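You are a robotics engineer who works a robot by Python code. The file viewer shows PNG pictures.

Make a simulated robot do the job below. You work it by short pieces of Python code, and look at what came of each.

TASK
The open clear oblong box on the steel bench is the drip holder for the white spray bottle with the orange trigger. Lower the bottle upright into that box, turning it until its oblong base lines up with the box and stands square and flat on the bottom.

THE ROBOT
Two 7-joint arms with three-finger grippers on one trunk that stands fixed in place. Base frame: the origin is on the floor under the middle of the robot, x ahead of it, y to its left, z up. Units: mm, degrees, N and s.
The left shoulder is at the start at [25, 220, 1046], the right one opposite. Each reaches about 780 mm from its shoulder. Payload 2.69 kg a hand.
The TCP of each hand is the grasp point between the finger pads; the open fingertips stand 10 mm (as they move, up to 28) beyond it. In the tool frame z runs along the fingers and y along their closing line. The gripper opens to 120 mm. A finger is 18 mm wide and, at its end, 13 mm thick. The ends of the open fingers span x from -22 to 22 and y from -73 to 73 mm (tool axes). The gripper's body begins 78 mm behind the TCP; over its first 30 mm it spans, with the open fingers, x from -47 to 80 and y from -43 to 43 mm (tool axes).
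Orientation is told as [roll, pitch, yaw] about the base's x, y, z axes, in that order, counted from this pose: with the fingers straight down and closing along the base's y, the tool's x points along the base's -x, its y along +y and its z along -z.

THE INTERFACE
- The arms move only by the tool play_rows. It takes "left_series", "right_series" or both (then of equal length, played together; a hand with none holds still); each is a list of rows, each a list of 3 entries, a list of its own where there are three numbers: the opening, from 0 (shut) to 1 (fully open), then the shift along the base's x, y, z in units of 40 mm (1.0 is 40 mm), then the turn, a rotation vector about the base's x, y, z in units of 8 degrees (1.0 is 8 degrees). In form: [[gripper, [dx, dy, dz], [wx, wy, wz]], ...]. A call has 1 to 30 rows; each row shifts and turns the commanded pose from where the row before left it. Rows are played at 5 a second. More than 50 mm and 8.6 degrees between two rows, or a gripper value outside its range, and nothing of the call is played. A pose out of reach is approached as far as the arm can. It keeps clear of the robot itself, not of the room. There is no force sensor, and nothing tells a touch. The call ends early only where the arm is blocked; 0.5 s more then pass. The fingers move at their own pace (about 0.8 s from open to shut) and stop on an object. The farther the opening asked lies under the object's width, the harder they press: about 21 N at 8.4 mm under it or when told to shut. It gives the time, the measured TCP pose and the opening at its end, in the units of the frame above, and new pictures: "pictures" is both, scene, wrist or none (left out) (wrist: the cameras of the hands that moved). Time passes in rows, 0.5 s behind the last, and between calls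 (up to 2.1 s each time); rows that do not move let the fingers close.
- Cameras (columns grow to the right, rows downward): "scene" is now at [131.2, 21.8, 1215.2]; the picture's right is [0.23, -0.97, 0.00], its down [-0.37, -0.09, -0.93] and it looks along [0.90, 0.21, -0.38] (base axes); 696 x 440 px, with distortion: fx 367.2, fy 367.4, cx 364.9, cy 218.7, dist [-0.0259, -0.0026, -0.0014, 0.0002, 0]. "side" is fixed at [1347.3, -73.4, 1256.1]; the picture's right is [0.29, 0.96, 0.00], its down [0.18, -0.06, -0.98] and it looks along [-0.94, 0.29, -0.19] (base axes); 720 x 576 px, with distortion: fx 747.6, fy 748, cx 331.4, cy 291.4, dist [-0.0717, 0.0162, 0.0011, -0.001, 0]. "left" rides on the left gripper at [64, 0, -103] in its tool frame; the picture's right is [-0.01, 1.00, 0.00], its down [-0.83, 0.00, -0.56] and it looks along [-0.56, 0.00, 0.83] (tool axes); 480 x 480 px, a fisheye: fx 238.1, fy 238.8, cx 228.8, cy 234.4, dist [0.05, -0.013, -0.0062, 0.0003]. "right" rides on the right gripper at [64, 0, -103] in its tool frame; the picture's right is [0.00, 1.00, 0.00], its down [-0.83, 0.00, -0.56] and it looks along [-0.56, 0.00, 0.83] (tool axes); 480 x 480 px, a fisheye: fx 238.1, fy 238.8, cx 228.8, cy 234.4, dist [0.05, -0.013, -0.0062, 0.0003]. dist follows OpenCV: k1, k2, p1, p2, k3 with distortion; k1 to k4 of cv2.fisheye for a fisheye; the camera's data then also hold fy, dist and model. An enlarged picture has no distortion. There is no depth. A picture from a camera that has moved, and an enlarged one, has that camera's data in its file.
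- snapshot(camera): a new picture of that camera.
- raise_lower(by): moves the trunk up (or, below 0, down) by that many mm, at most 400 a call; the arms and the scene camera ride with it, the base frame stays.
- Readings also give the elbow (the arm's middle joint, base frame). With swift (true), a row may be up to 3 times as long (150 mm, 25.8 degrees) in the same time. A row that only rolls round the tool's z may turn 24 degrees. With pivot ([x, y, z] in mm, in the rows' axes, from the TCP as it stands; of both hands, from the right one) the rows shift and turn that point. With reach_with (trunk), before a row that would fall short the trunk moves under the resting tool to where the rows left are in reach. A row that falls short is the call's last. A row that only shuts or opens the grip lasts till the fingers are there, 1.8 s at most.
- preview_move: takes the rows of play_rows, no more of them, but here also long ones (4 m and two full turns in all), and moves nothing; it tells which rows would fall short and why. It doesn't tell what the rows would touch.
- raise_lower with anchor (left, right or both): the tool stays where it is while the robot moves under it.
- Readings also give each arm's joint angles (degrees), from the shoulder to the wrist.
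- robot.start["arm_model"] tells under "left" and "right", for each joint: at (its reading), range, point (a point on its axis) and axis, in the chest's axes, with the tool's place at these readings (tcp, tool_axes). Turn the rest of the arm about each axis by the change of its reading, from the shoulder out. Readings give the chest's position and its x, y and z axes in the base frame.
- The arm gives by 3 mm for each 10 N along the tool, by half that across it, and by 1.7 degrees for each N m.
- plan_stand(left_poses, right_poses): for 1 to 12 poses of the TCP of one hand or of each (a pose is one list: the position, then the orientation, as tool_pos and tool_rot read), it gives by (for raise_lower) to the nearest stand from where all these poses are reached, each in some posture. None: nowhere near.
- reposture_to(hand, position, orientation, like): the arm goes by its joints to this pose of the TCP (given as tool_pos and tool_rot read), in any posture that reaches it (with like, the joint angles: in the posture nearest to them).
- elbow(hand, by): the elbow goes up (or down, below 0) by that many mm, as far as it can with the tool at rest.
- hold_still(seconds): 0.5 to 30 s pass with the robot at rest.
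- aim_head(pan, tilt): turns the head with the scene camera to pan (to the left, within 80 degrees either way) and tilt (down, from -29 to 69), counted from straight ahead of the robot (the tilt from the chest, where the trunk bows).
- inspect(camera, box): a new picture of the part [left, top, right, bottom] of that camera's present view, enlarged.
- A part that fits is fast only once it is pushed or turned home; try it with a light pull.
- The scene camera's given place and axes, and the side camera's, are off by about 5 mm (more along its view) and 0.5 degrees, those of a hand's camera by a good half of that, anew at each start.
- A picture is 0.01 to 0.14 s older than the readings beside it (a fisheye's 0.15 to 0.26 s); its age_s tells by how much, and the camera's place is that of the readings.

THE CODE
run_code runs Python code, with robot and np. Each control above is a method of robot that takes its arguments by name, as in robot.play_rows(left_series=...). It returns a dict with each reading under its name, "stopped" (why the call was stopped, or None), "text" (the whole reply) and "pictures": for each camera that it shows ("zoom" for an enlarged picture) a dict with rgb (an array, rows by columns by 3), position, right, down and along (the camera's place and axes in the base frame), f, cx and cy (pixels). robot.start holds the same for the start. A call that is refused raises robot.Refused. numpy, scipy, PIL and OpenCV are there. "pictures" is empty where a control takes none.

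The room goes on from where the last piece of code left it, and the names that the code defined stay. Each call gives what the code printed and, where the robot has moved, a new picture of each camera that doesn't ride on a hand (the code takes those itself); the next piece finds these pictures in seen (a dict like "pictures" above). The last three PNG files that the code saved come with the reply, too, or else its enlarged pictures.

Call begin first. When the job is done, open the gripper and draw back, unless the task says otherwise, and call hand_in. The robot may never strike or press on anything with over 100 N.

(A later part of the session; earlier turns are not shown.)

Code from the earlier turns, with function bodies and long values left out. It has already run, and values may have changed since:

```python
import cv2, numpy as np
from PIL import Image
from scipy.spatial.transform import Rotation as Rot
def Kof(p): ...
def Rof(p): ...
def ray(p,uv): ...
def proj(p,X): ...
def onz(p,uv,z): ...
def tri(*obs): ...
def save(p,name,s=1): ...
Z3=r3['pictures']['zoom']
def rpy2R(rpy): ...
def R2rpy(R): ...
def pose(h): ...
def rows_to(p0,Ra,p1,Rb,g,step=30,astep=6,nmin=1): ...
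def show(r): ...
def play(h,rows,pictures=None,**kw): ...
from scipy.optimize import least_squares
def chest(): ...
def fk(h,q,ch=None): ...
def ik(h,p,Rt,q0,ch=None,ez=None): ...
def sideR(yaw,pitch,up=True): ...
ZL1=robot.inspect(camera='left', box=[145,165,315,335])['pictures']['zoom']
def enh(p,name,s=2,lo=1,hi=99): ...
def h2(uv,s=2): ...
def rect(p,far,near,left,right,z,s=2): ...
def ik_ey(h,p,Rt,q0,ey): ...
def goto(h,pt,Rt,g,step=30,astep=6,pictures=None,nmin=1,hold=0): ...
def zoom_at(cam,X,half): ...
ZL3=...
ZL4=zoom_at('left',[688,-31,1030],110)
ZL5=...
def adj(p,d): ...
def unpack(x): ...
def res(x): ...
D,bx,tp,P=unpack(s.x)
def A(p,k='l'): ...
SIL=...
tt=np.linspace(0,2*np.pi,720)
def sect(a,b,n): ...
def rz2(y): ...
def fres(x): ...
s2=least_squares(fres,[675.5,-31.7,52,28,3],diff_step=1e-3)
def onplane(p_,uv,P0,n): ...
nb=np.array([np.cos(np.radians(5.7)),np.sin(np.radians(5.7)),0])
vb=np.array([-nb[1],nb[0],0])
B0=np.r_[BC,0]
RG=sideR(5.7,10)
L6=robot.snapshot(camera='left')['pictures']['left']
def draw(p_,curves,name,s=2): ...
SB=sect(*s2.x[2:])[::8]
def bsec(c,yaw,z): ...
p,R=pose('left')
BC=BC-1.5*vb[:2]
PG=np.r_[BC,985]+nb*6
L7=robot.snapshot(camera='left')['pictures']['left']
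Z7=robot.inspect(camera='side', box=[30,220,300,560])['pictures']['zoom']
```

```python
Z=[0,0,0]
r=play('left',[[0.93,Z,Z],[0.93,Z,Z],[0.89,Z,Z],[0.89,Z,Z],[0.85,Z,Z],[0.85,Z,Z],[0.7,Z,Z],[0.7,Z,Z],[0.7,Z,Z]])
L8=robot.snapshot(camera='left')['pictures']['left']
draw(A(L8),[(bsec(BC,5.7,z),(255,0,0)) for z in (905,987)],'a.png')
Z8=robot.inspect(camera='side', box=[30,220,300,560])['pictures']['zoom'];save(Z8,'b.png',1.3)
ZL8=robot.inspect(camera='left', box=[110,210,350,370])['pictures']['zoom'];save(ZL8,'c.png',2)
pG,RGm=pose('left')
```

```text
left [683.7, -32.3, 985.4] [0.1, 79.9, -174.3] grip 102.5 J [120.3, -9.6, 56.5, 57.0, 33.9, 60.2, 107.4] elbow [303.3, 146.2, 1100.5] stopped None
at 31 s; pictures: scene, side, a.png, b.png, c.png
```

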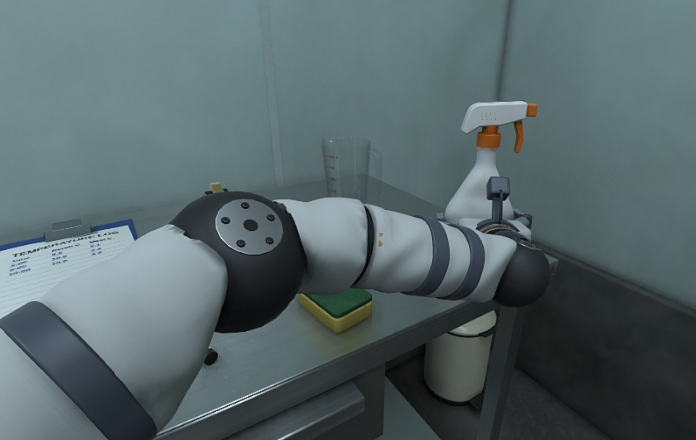

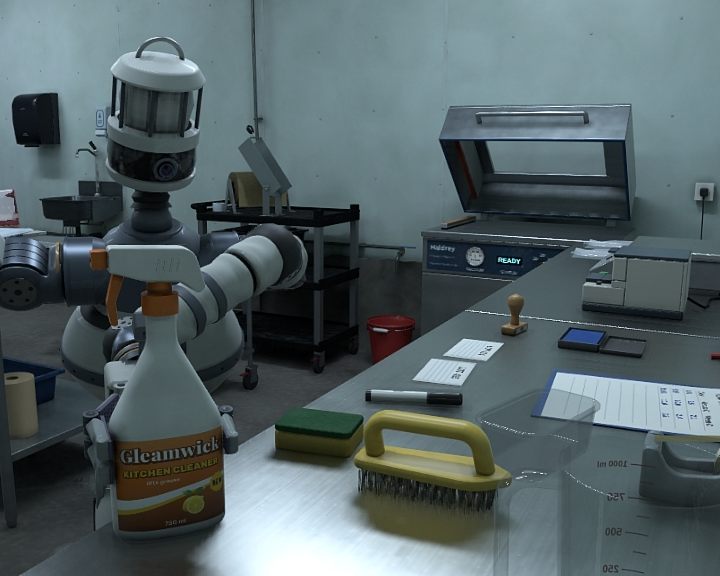

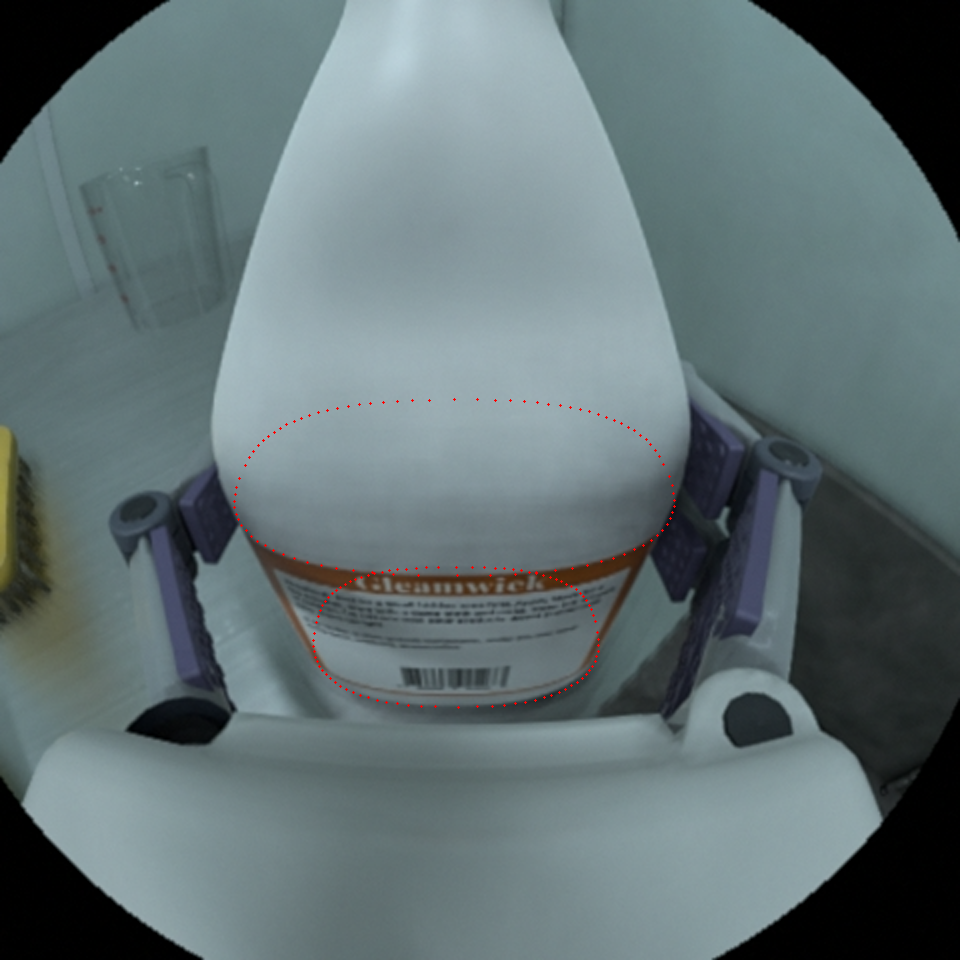

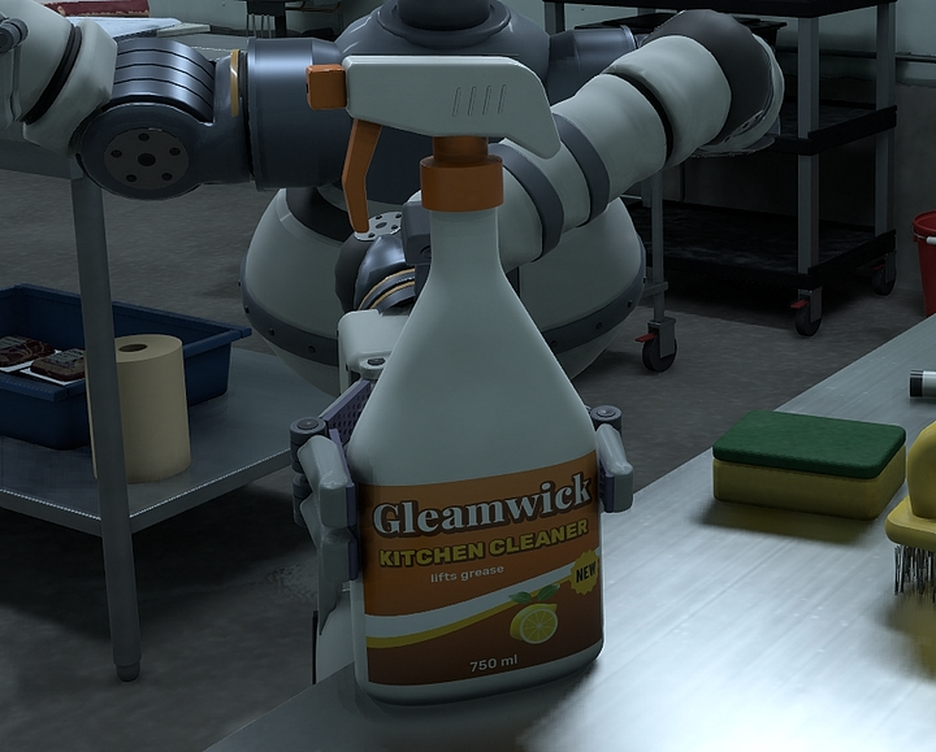

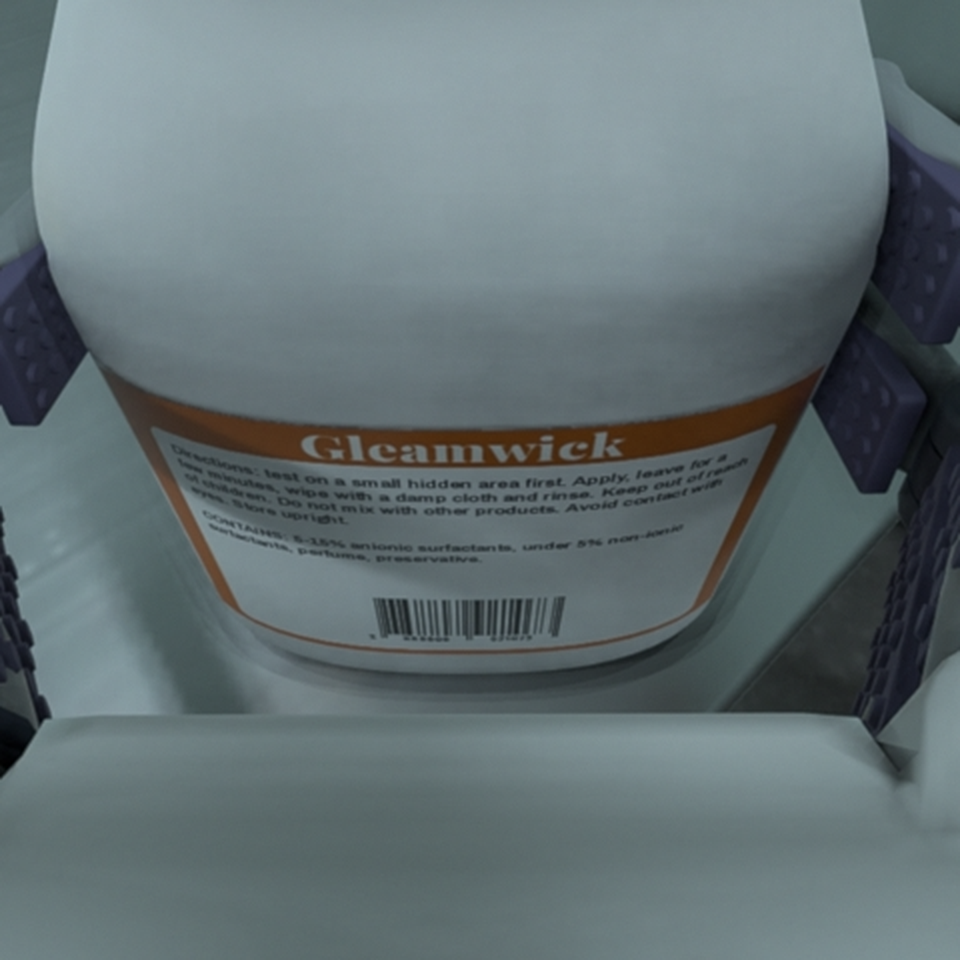

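```python
G=0.7
r=play('left',[[G,[0,0,4/40],Z]]*5+[[G,Z,Z]]*3)
ZL9=robot.inspect(camera='left', box=[110,210,350,370])['pictures']['zoom'];save(ZL9,'c.png',2)
Z9=robot.inspect(camera='side', box=[30,220,300,560])['pictures']['zoom'];save(Z9,'b.png',1.3)
def shift(pa,pb,box):
    a=cv2.cvtColor(np.asarray(pa['rgb']).astype(np.uint8),cv2.COLOR_RGB2GRAY);b=cv2.cvtColor(np.asarray(pb['rgb']).astype(np.uint8),cv2.COLOR_RGB2GRAY)
    l,t,r_,bt=box;m=cv2.matchTemplate(b,a[t:bt,l:r_],cv2.TM_CCOEFF_NORMED);_,v,_,loc=cv2.minMaxLoc(m);return loc[0]-l,loc[1]-t,round(v,2)
def slip(pb): return [shift(ZL8,pb,b) for b in [(145,210,320,240),(180,294,290,326),(70,205,130,250),(330,205,392,250)]]
print(slip(ZL9))
```

```text
left [684.2, -31.4, 1004.6] [0.0, 79.9, -174.2] grip 102.5 J [122.4, -9.2, 57.7, 57.1, 35.7, 60.0, 105.0] elbow [301.2, 149.6, 1110.8] stopped None
[(0, 0, 1.0), (0, 0, 0.98), (0, 0, 1.0), (0, 0, 1.0)]
at 33 s; pictures: scene, side, c.png, b.png
```

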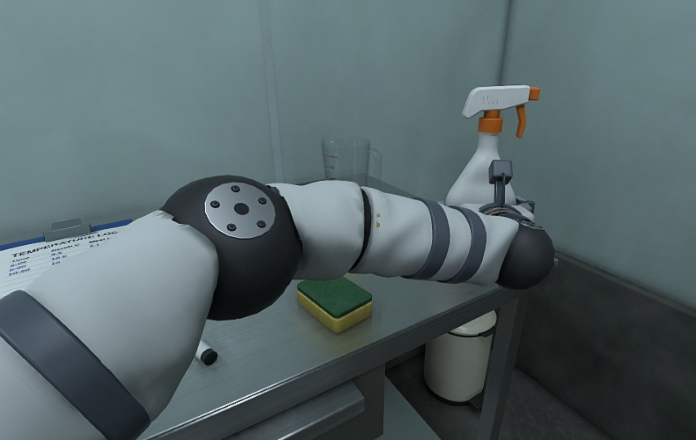

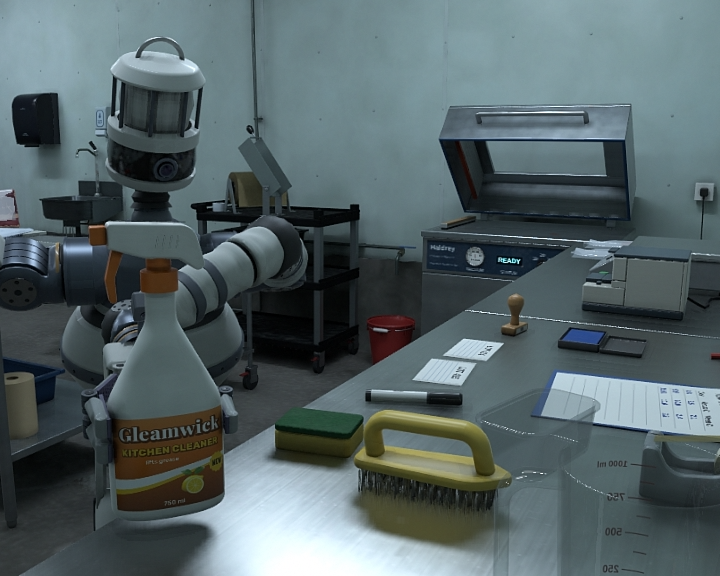

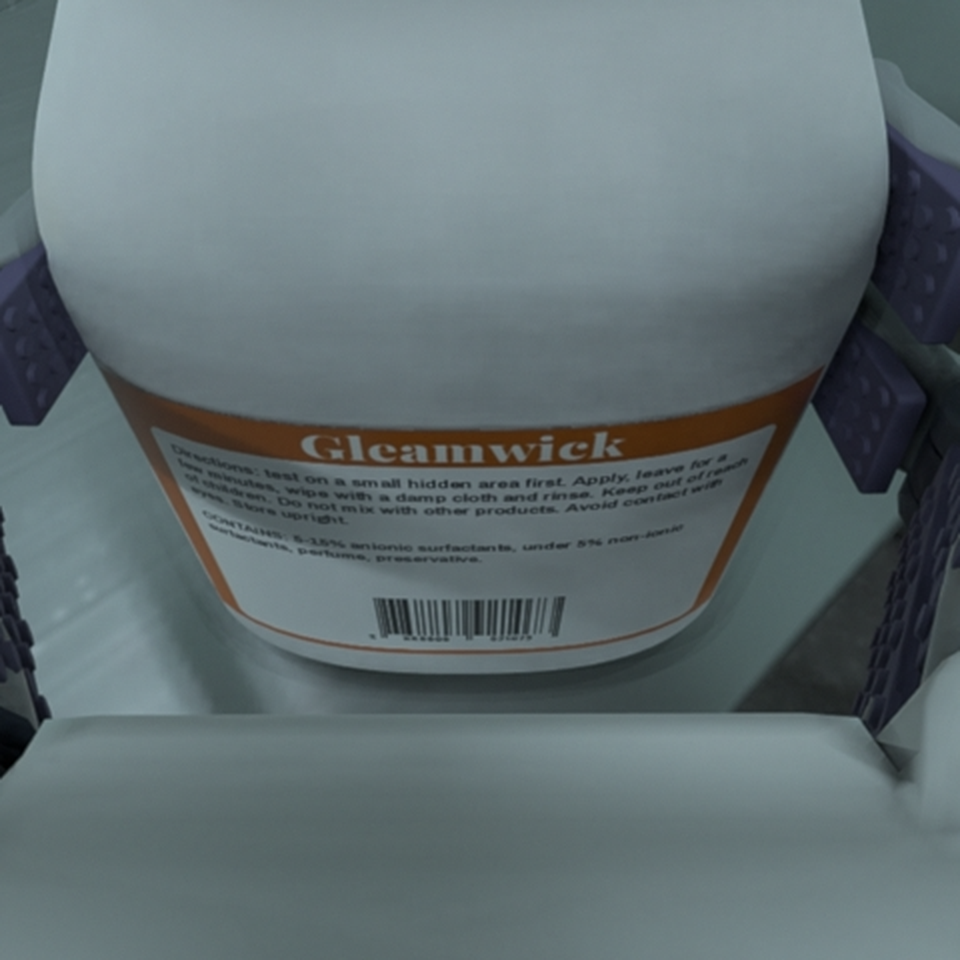

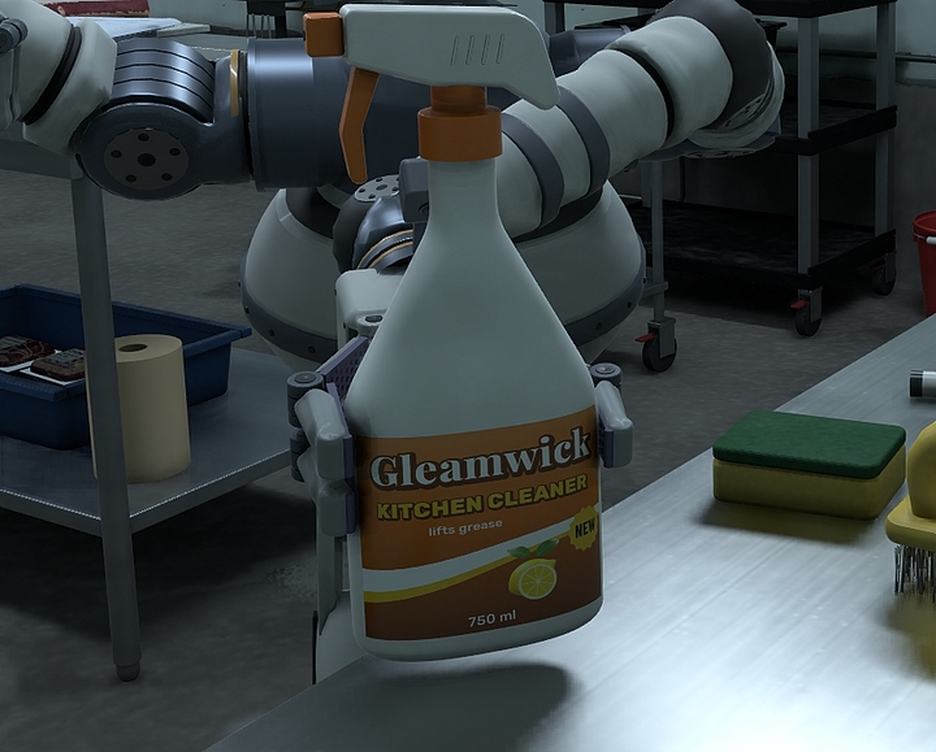

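```python
BOXC=np.array([645.2,388.8]);BOXY=28.2
RZ=Rot.from_euler('z',BOXY-5.7,degrees=True).as_matrix()
bt=RGm.T@(np.r_[BC,900]-pG)   # bottle base centre in tool frame
RP=RZ@RGm
def tcp_for(base): return np.array(base,float)-RP@bt
print(bt,tcp_for([*BOXC,902]))
p,R=pose('left')
r=goto('left',[p[0]-10,p[1]+10,1115],RGm,G,step=12,hold=1)
r=goto('left',tcp_for([*BOXC,1030]),RP,G,step=18,astep=3,hold=3)
ZL10=robot.inspect(camera='left', box=[110,210,350,370])['pictures']['zoom'];save(ZL10,'c.png',2)
print(slip(ZL10))
```

```text
[-85.42   0.     7.46] [651.92 392.42 987.4 ]
left [674.6, -21.9, 1115.1] [0.1, 79.9, -174.3] grip 102.5 J [133.5, -5.9, 64.3, 57.9, 46.3, 60.1, 91.9] elbow [285.6, 164.5, 1167.0] stopped None
left [652.8, 392.3, 1115.1] [-1.6, 79.7, -153.5] grip 102.5 J [145.2, 42.6, 49.7, 84.3, 36.5, 57.2, 91.8] elbow [216.4, 403.2, 1176.4] stopped None
[(0, 0, 0.94), (0, 0, 0.91), (0, 0, 0.76), (0, 0, 0.92)]
at 41 s; pictures: scene, side, c.png
```

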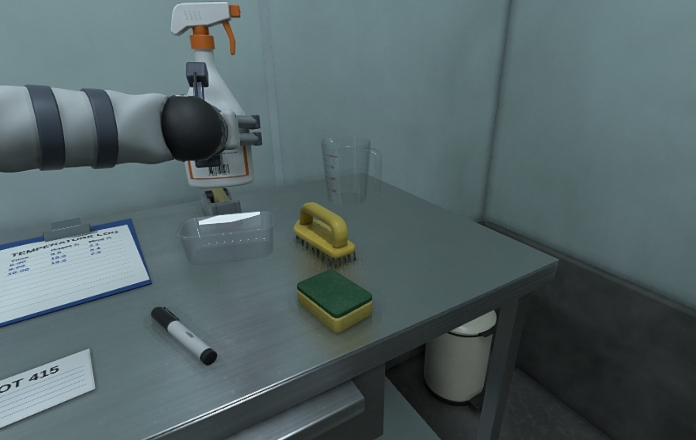

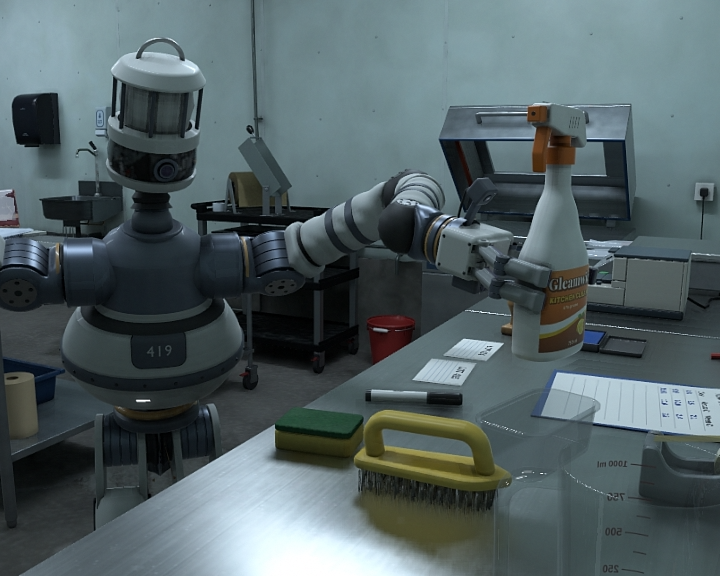

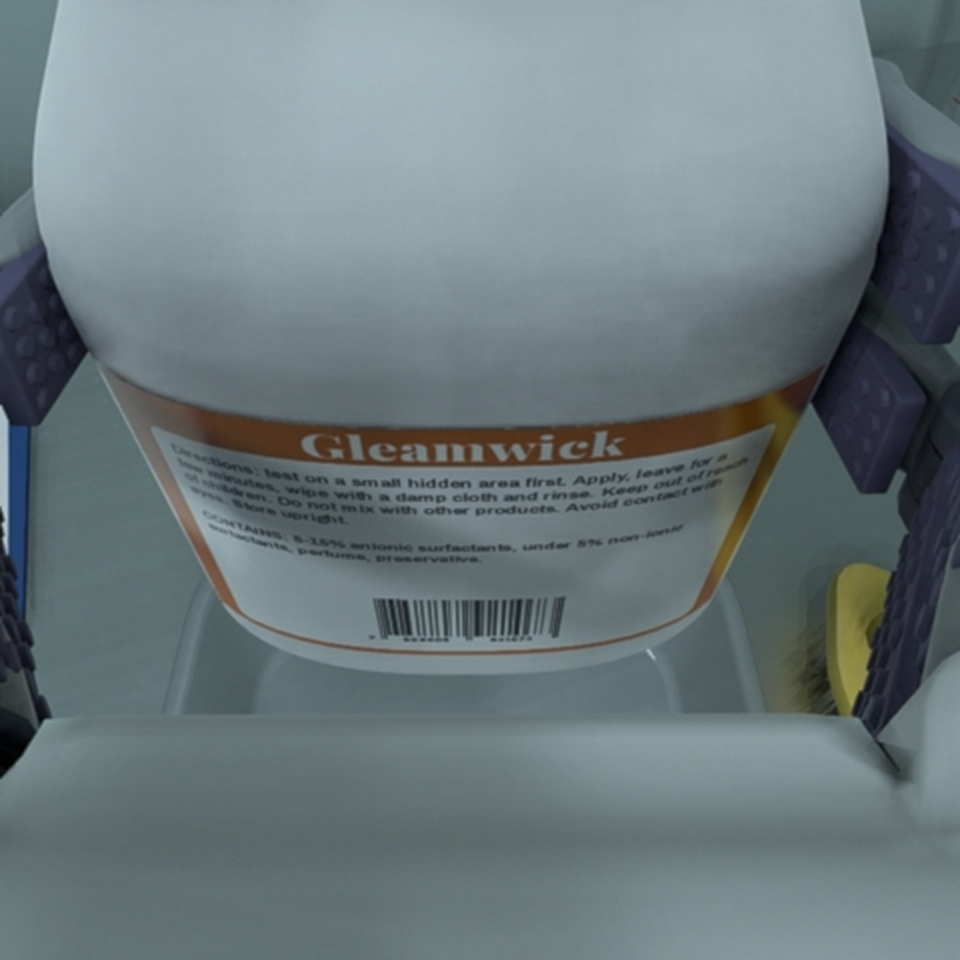

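```python
def held():
    p,R=pose('left'); Rb=R@RGm.T
    up=Rb[:,2]; n=Rb@nb
    print('base',p+R@bt,'tilt vec',np.degrees(up[:2]),'yaw',round(np.degrees(np.arctan2(n[1],n[0])),2))
    return p+R@bt,Rb
def rrect(W,L,rad,z):
    pts=[]
    for sx,sy,a0 in [(1,1,0),(-1,1,90),(-1,-1,180),(1,-1,270)]:
        for a in np.radians(np.linspace(a0,a0+90,6)): pts.append([sx*(W/2-rad)+rad*np.cos(a),sy*(L/2-rad)+rad*np.sin(a)])
    pts=np.array(pts+pts[:1]);o=[]
    for a,b in zip(pts[:-1],pts[1:]):
        n=max(1,int(np.linalg.norm(b-a)/6));o+=[a+(b-a)*i/n for i in range(n)]
    o=np.array(o)@rz2(BOXY).T+BOXC;return np.c_[o,np.full(len(o),z)]
def look():
    b,Rb=held()
    cur=[(b+(bsec([0,0],5.7,5))@Rb.T,(255,0,0)),(rrect(83,157,22,952),(0,255,0)),(rrect(71,145,17,903),(255,255,0))]
    zs=robot.inspect(camera='scene', box=[165,165,295,280])['pictures']['zoom'];draw(A(zs,'s'),cur,'a.png',1.5)
    zd=robot.inspect(camera='side', box=[460,360,620,488])['pictures']['zoom'];draw(A(zd,'d'),cur,'b.png',1.5)
    zl=robot.inspect(camera='left', box=[110,210,350,370])['pictures']['zoom'];draw(A(zl),cur,'c.png',2)
    print(slip(zl)); return zs,zd,zl
r=goto('left',tcp_for([*BOXC,967]),RP,G,step=9,hold=3)
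V=look()
```

```text
left [649.9, 392.9, 1052.6] [1.3, 79.8, -150.7] grip 102.5 J [139.2, 44.6, 48.5, 88.7, 27.4, 59.0, 101.5] elbow [227.4, 409.8, 1147.4] stopped None
base [643.19 388.94 967.21] tilt vec [-0.01  0.23] yaw 28.12
[(0, -1, 0.93), (0, 0, 0.89), (0, 0, 0.79), (0, 0, 0.87)]
at 43 s; pictures: scene, side, a.png, b.png, c.png
```

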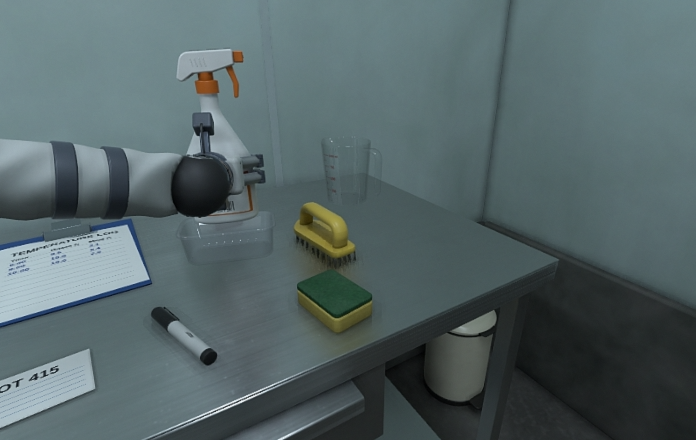

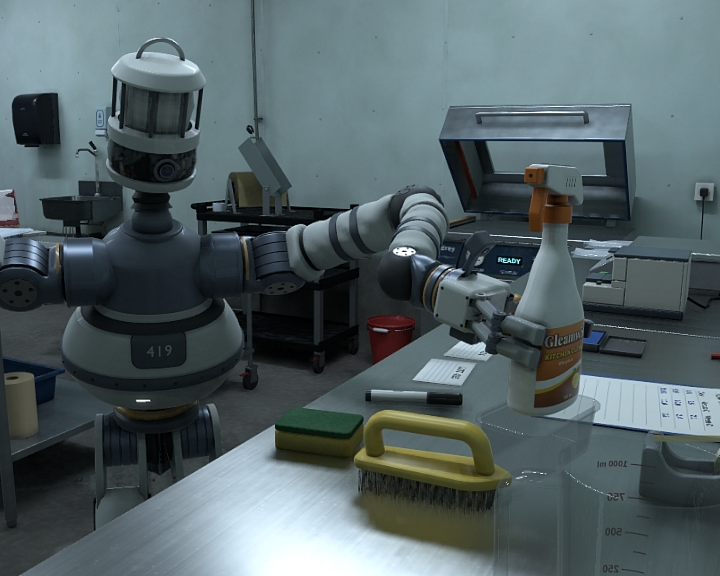

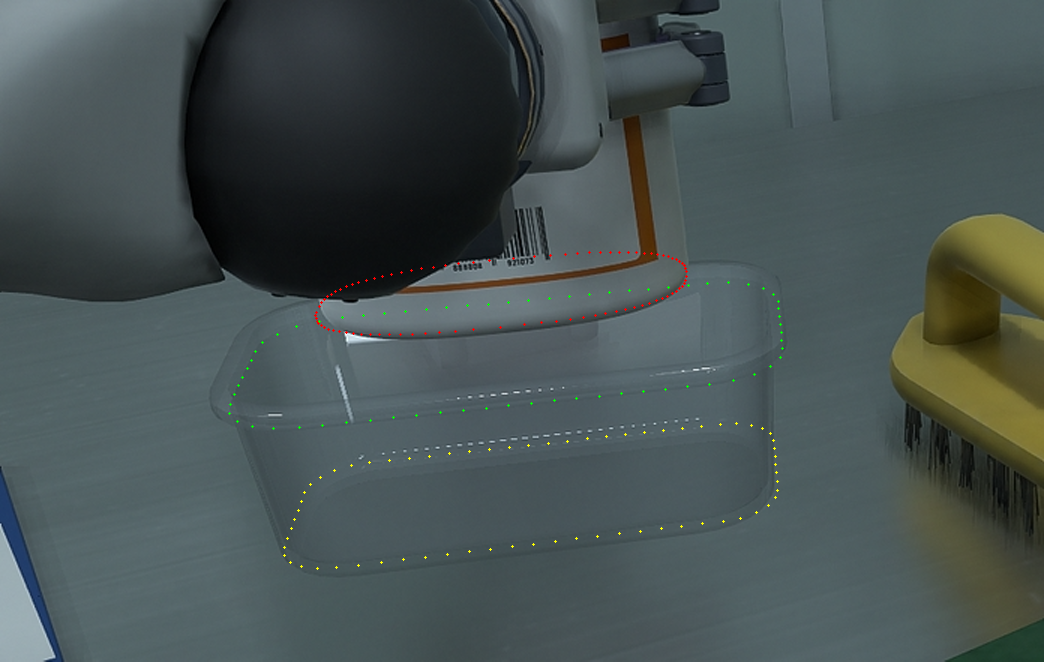

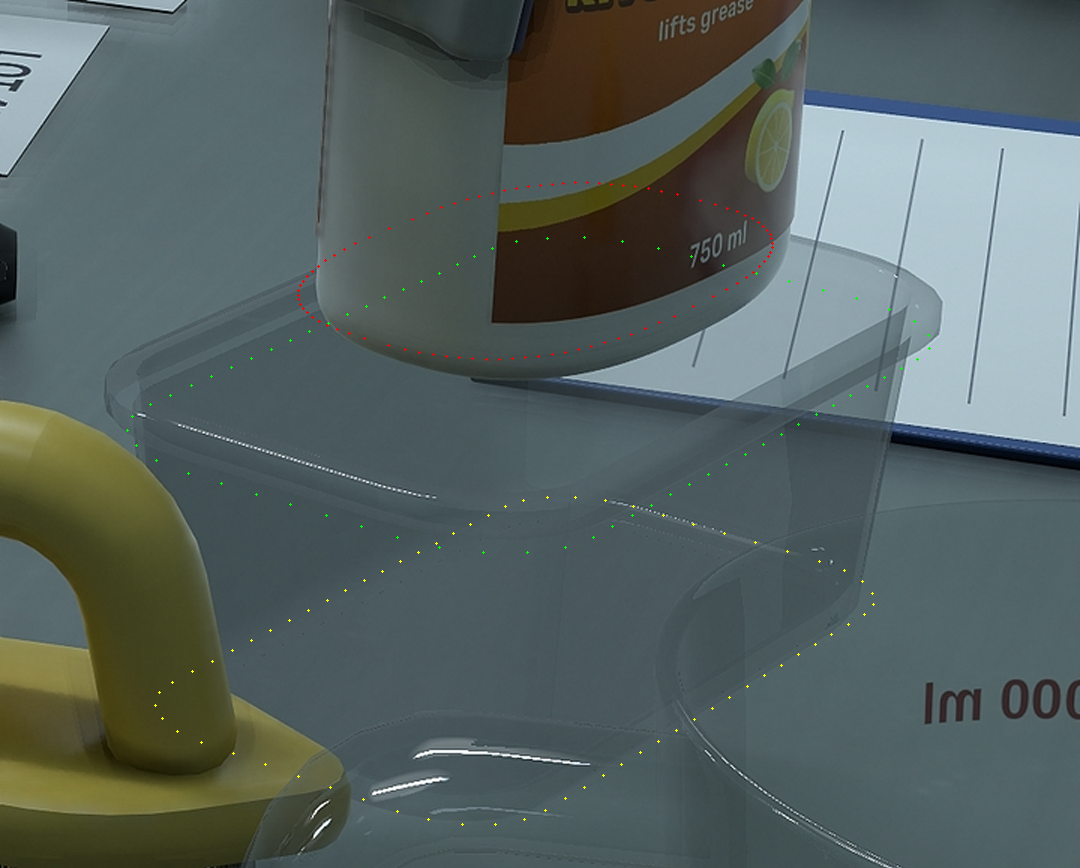

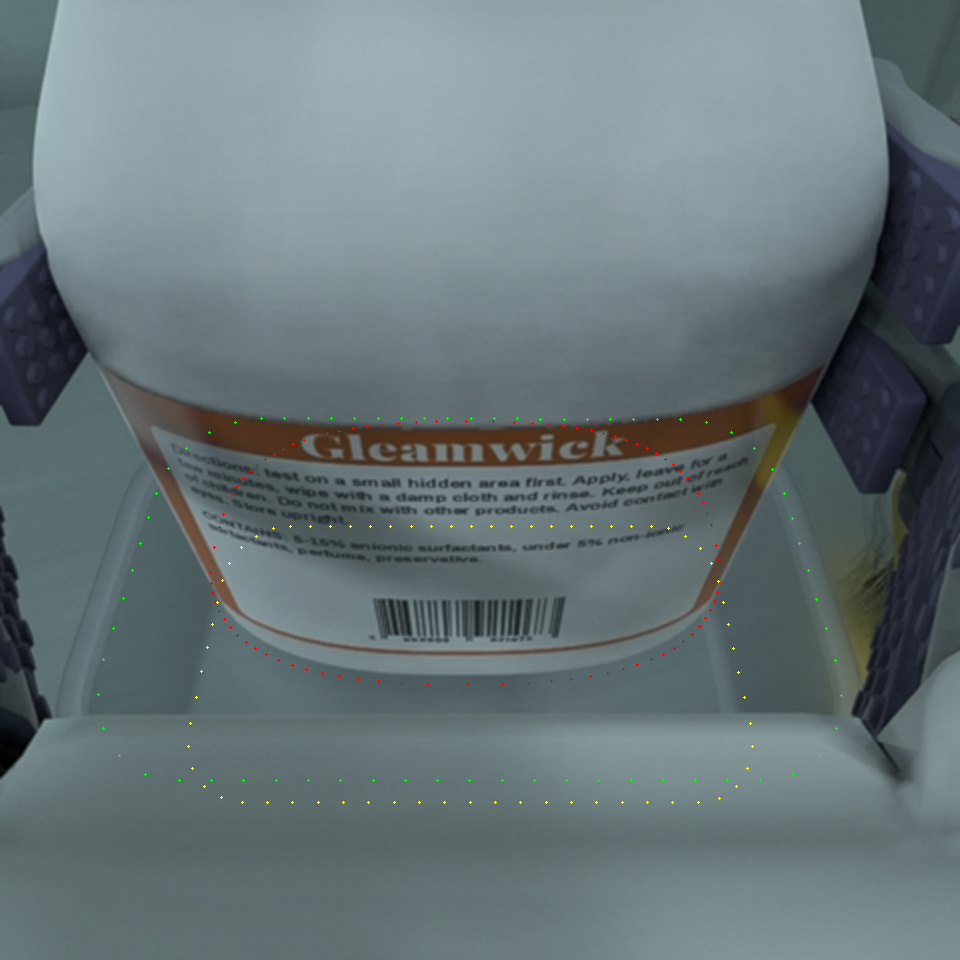

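```python
ub=np.array([np.cos(np.radians(BOXY)),np.sin(np.radians(BOXY)),0]);vv=np.array([-ub[1],ub[0],0])
r=play('left',[[G,(-ub*2/40).tolist(),Z]]*2+[[G,[0,0,-3/40],Z]]*3+[[G,Z,Z]]*3)
b,Rb=held()
zd=robot.inspect(camera='side', box=[465,350,615,470])['pictures']['zoom'];enh(zd,'a.png',1.5,1,95)
zs=robot.inspect(camera='scene', box=[165,190,290,275])['pictures']['zoom'];enh(zs,'b.png',1.5,10,97)
zt=robot.inspect(camera='side', box=[380,150,740,438])['pictures']['zoom'] if False else robot.inspect(camera='side', box=[360,155,720,443])['pictures']['zoom']
circ=np.c_[17*np.cos(tt[::20]),17*np.sin(tt[::20]),np.full(36,216)]
draw(A(zt,'d'),[(b+bsec([0,0],5.7,z)@Rb.T,(255,0,0)) for z in (8,87)]+[(b+circ@Rb.T,(0,255,0))],'c.png',1.5)
```

```text
left [646.9, 390.7, 1041.6] [1.3, 79.7, -150.7] grip 102.5 J [138.5, 45.0, 48.3, 90.1, 26.1, 59.9, 102.9] elbow [222.0, 410.9, 1146.0] stopped None
base [640.06 386.66 956.23] tilt vec [0.07 0.28] yaw 28.12
at 45 s; pictures: scene, side, a.png, b.png, c.png
```

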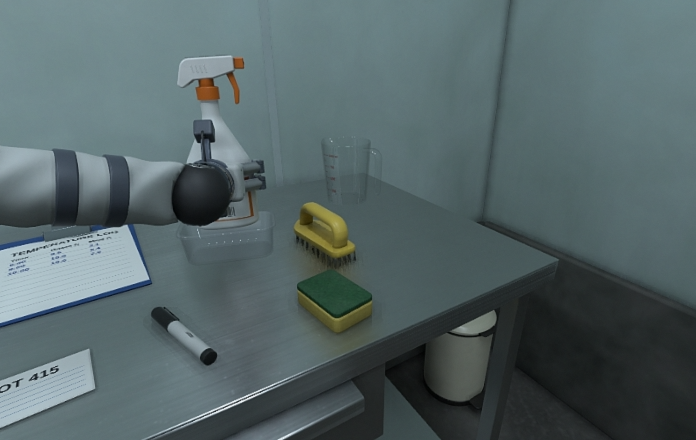

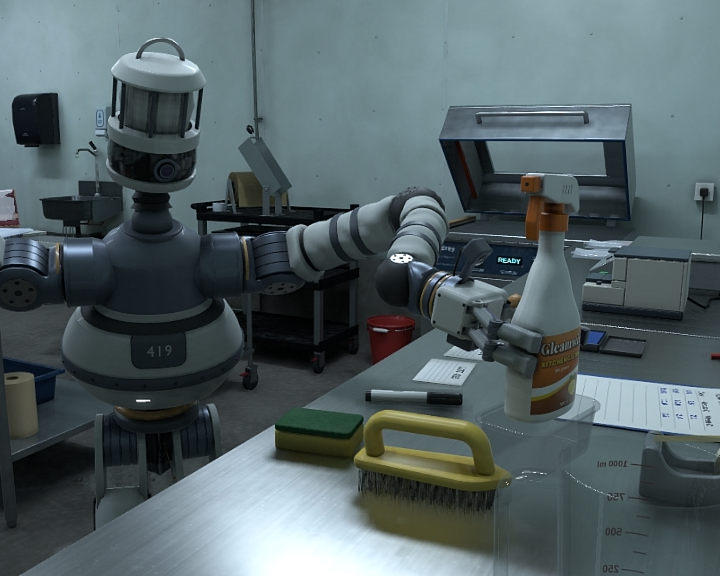

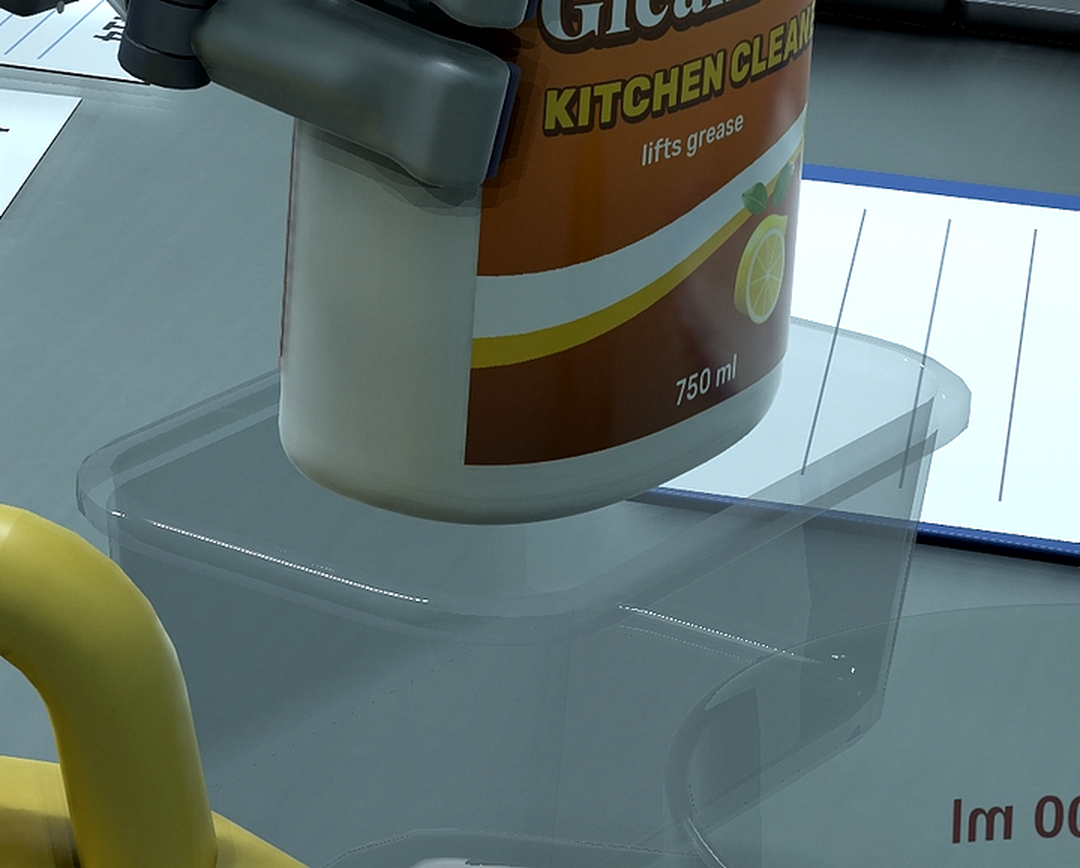

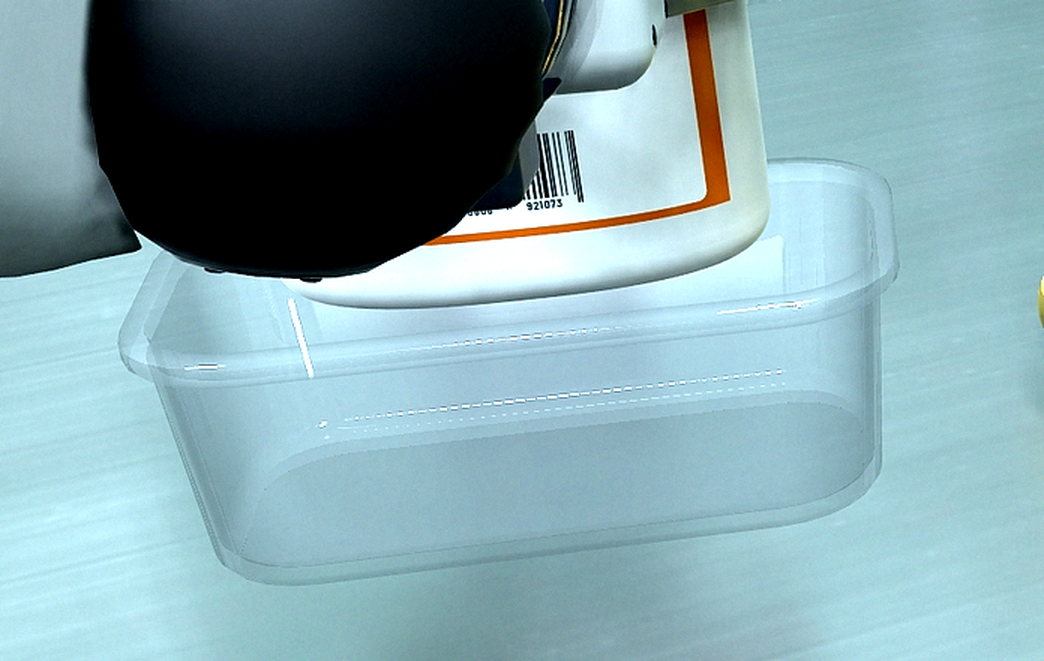

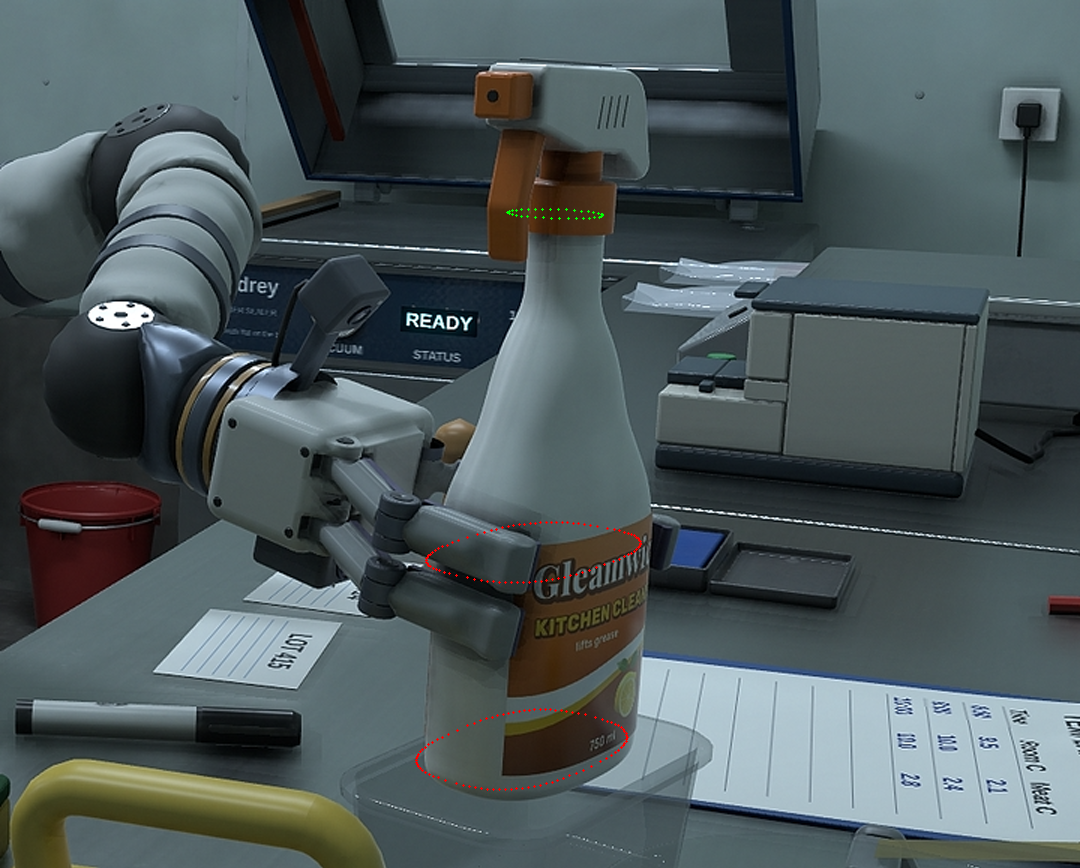

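```python
TB=np.array([640.0,387.2])
r=goto('left',tcp_for([*TB,935]),RP,G,step=5,hold=3); held()
r=goto('left',tcp_for([*TB,916]),RP,G,step=4,hold=3); held()
def look2():
    zd=robot.inspect(camera='side', box=[455,360,625,496])['pictures']['zoom'];enh(zd,'a.png',1.5,1,95)
    zs=robot.inspect(camera='scene', box=[165,190,290,275])['pictures']['zoom'];enh(zs,'b.png',1.5,10,97)
    zl=robot.inspect(camera='left', box=[110,210,350,370])['pictures']['zoom'];save(zl,'c.png',2)
    print(slip(zl)); return zd,zs,zl
V1=look2()
```

```text
left [648.5, 391.2, 1020.8] [0.1, 80.1, -151.8] grip 102.5 J [135.9, 45.1, 47.8, 90.6, 22.5, 60.6, 106.2] elbow [227.0, 411.1, 1137.6] stopped None
base [642.04 387.72 935.37] tilt vec [-0.18 -0.09] yaw 28.2
left [645.1, 391.4, 1002.2] [0.1, 80.1, -151.9] grip 102.5 J [132.1, 44.6, 47.1, 90.5, 19.6, 61.1, 109.8] elbow [231.9, 409.5, 1131.8] stopped None
base [638.63 387.93 916.77] tilt vec [-0.18 -0.09] yaw 28.1
[(0, -1, 0.94), (0, 1, 0.94), (0, 0, 0.94), (0, 0, 0.94)]
at 48 s; pictures: scene, side, a.png, b.png, c.png
```

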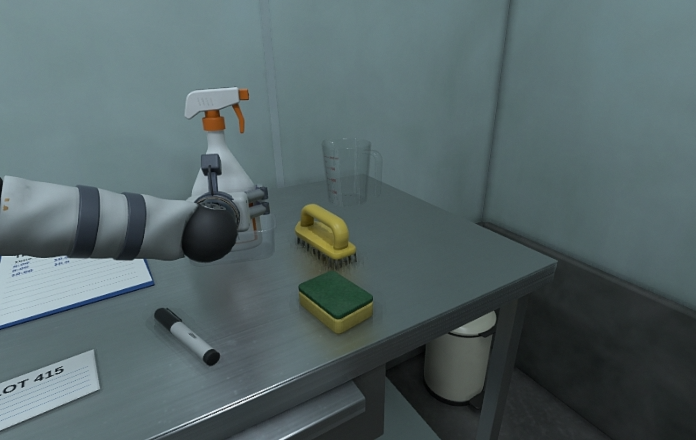

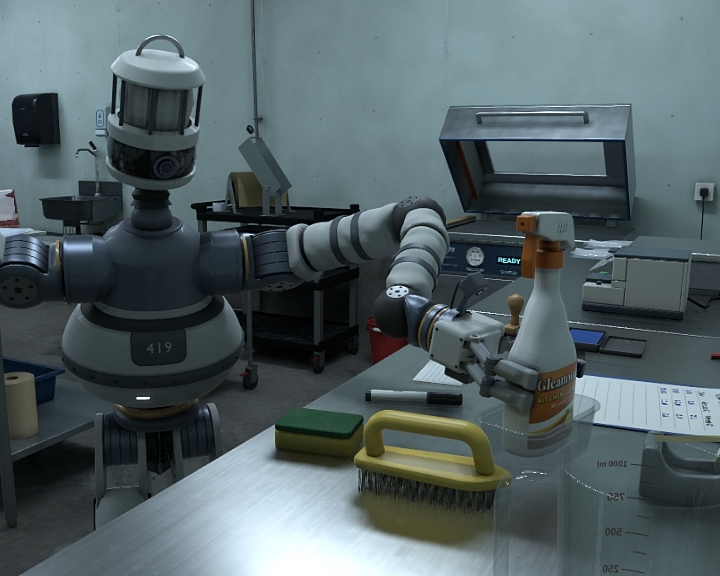

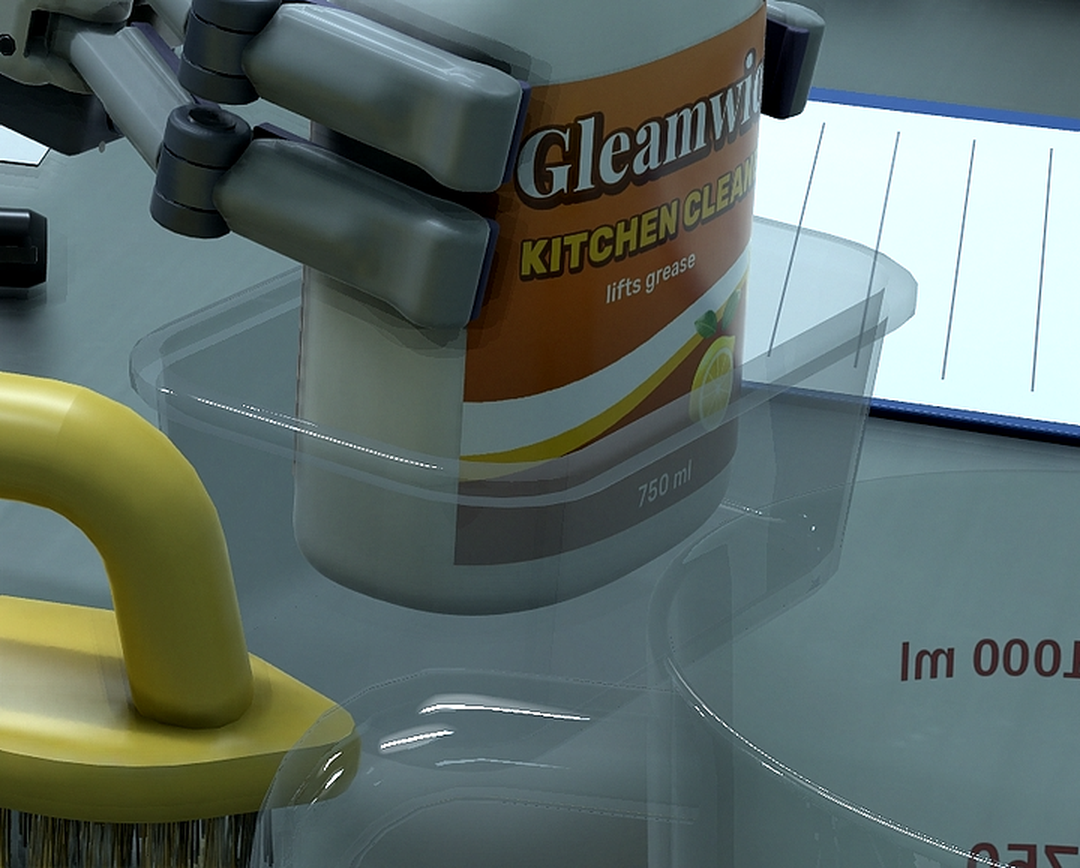

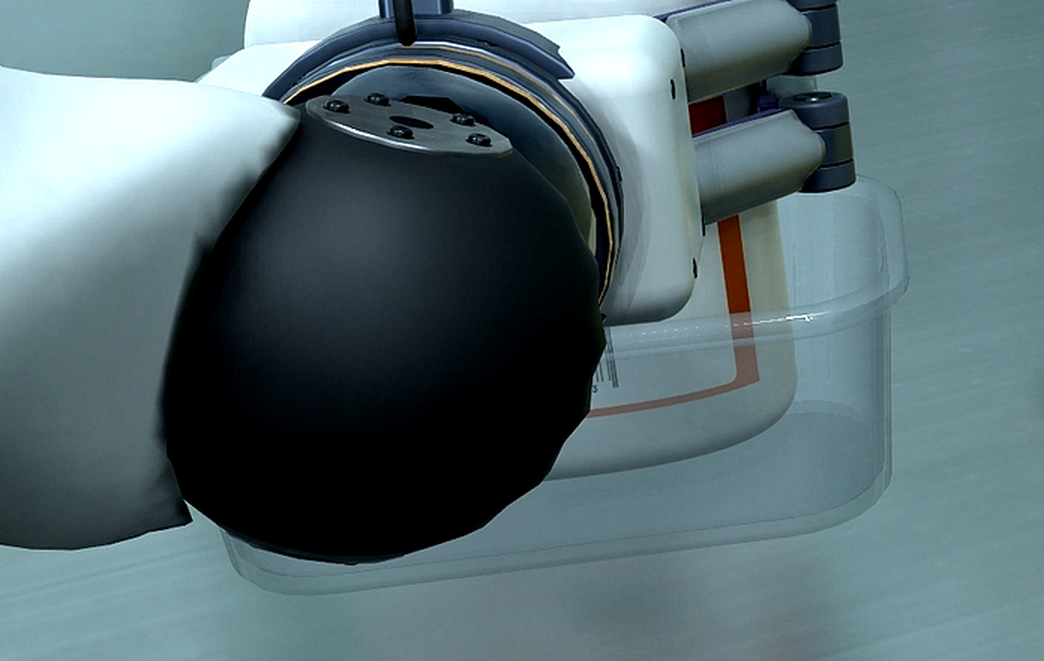

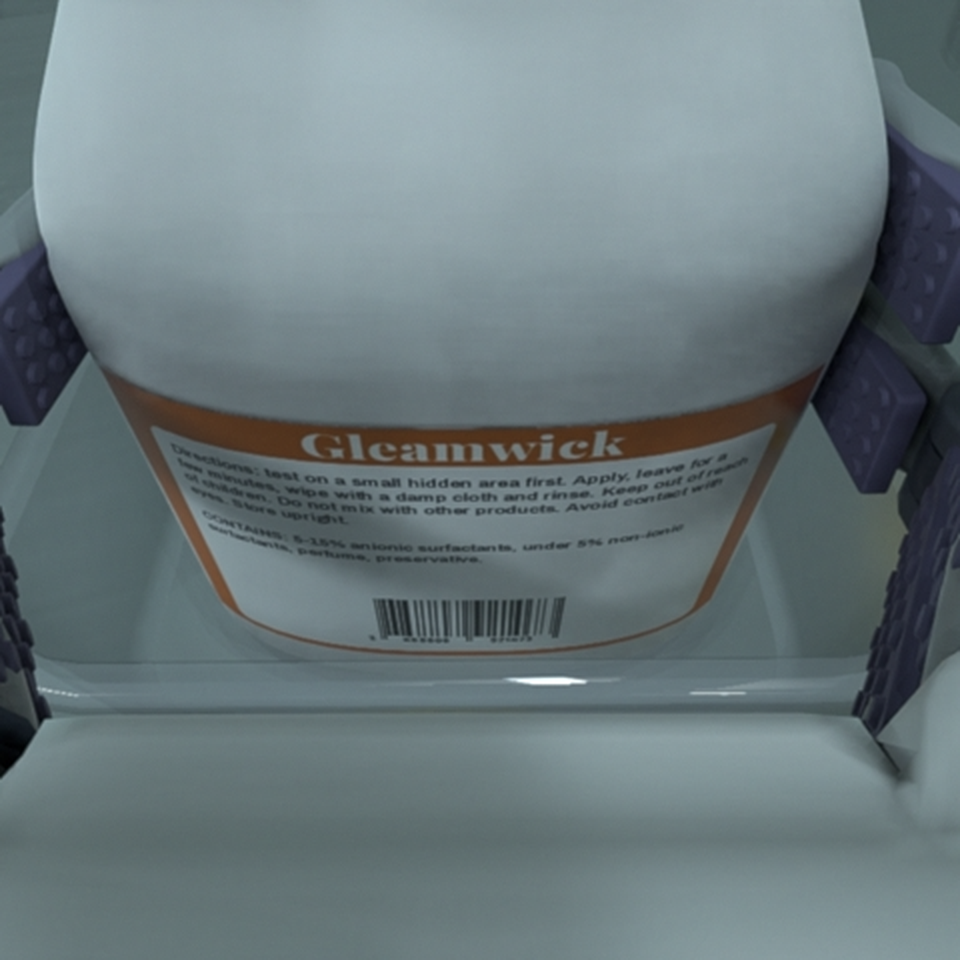

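```python
def sidez(): return robot.inspect(camera='side', box=[455,360,625,496])['pictures']['zoom']
def subshift(pa,pb,box):
    a=cv2.cvtColor(np.asarray(pa['rgb']).astype(np.uint8),cv2.COLOR_RGB2GRAY);b=cv2.cvtColor(np.asarray(pb['rgb']).astype(np.uint8),cv2.COLOR_RGB2GRAY)
    l,t,r_,bt_=box;m=cv2.matchTemplate(b,a[t:bt_,l:r_],cv2.TM_CCOEFF_NORMED);_,v,_,(x,y)=cv2.minMaxLoc(m)
    f=lambda a_,b_,c_: (a_-c_)/(2*(a_-2*b_+c_))
    try: dx=f(*m[y,x-1:x+2]);dy=f(*m[y-1:y+2,x])
    except Exception: dx=dy=0
    return round(float(x+dx-l)/3.55,2),round(float(y+dy-t)/3.55,2),round(v,2)
def track():
    z=sidez(); print('   label',subshift(V1[0],z,(345,75,495,190)),'finger',subshift(V1[0],z,(95,60,200,160)),'rim',subshift(V1[0],z,(560,150,625,240))); return z
r=play('left',[[G,(ub*0.25/40+[0,0,-2.5/40]).tolist(),Z]]*4+[[G,Z,Z]]*2);held();z=track()
for i in range(2):
    r=play('left',[[G,[0,0,-1/40],Z]]*2+[[G,Z,Z]]*2);held();z=track()
V2=look2()
```

```text
left [646.8, 390.9, 990.9] [0.0, 80.1, -152.0] grip 102.5 J [130.6, 44.4, 47.0, 89.9, 18.3, 61.1, 111.1] elbow [234.3, 407.7, 1127.5] stopped None
base [640.32 387.45 905.47] tilt vec [-0.17 -0.11] yaw 28.1
   label (0.3, 10.87, 0.91) finger (0.38, 10.75, 0.97) rim (0.0, -0.0, 1.0)
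left [646.7, 391.1, 990.5] [0.0, 80.3, -151.8] grip 102.5 J [130.5, 44.5, 46.9, 90.1, 18.0, 61.2, 111.4] elbow [233.6, 409.0, 1125.3] stopped None
base [640.5  387.77 905.05] tilt vec [-0.34 -0.2 ] yaw 28.3
   label (0.39, 12.44, 0.89) finger (0.6, 12.33, 0.98) rim (0.0, -0.0, 1.0)
left [646.2, 389.7, 988.0] [0.1, 80.3, -151.8] grip 102.5 J [130.2, 44.3, 46.9, 89.9, 17.9, 61.2, 111.6] elbow [234.5, 410.7, 1124.7] stopped None
base [640.   386.36 902.55] tilt vec [-0.35 -0.19] yaw 28.2
   label (0.29, 14.56, 0.9) finger (0.44, 14.46, 0.97) rim (-0.0, 0.0, 1.0)
[(0, -1, 0.94), (0, -2, 0.75), (0, 0, 0.93), (0, 0, 0.94)]
at 51 s; pictures: scene, side, a.png, b.png, c.png
```

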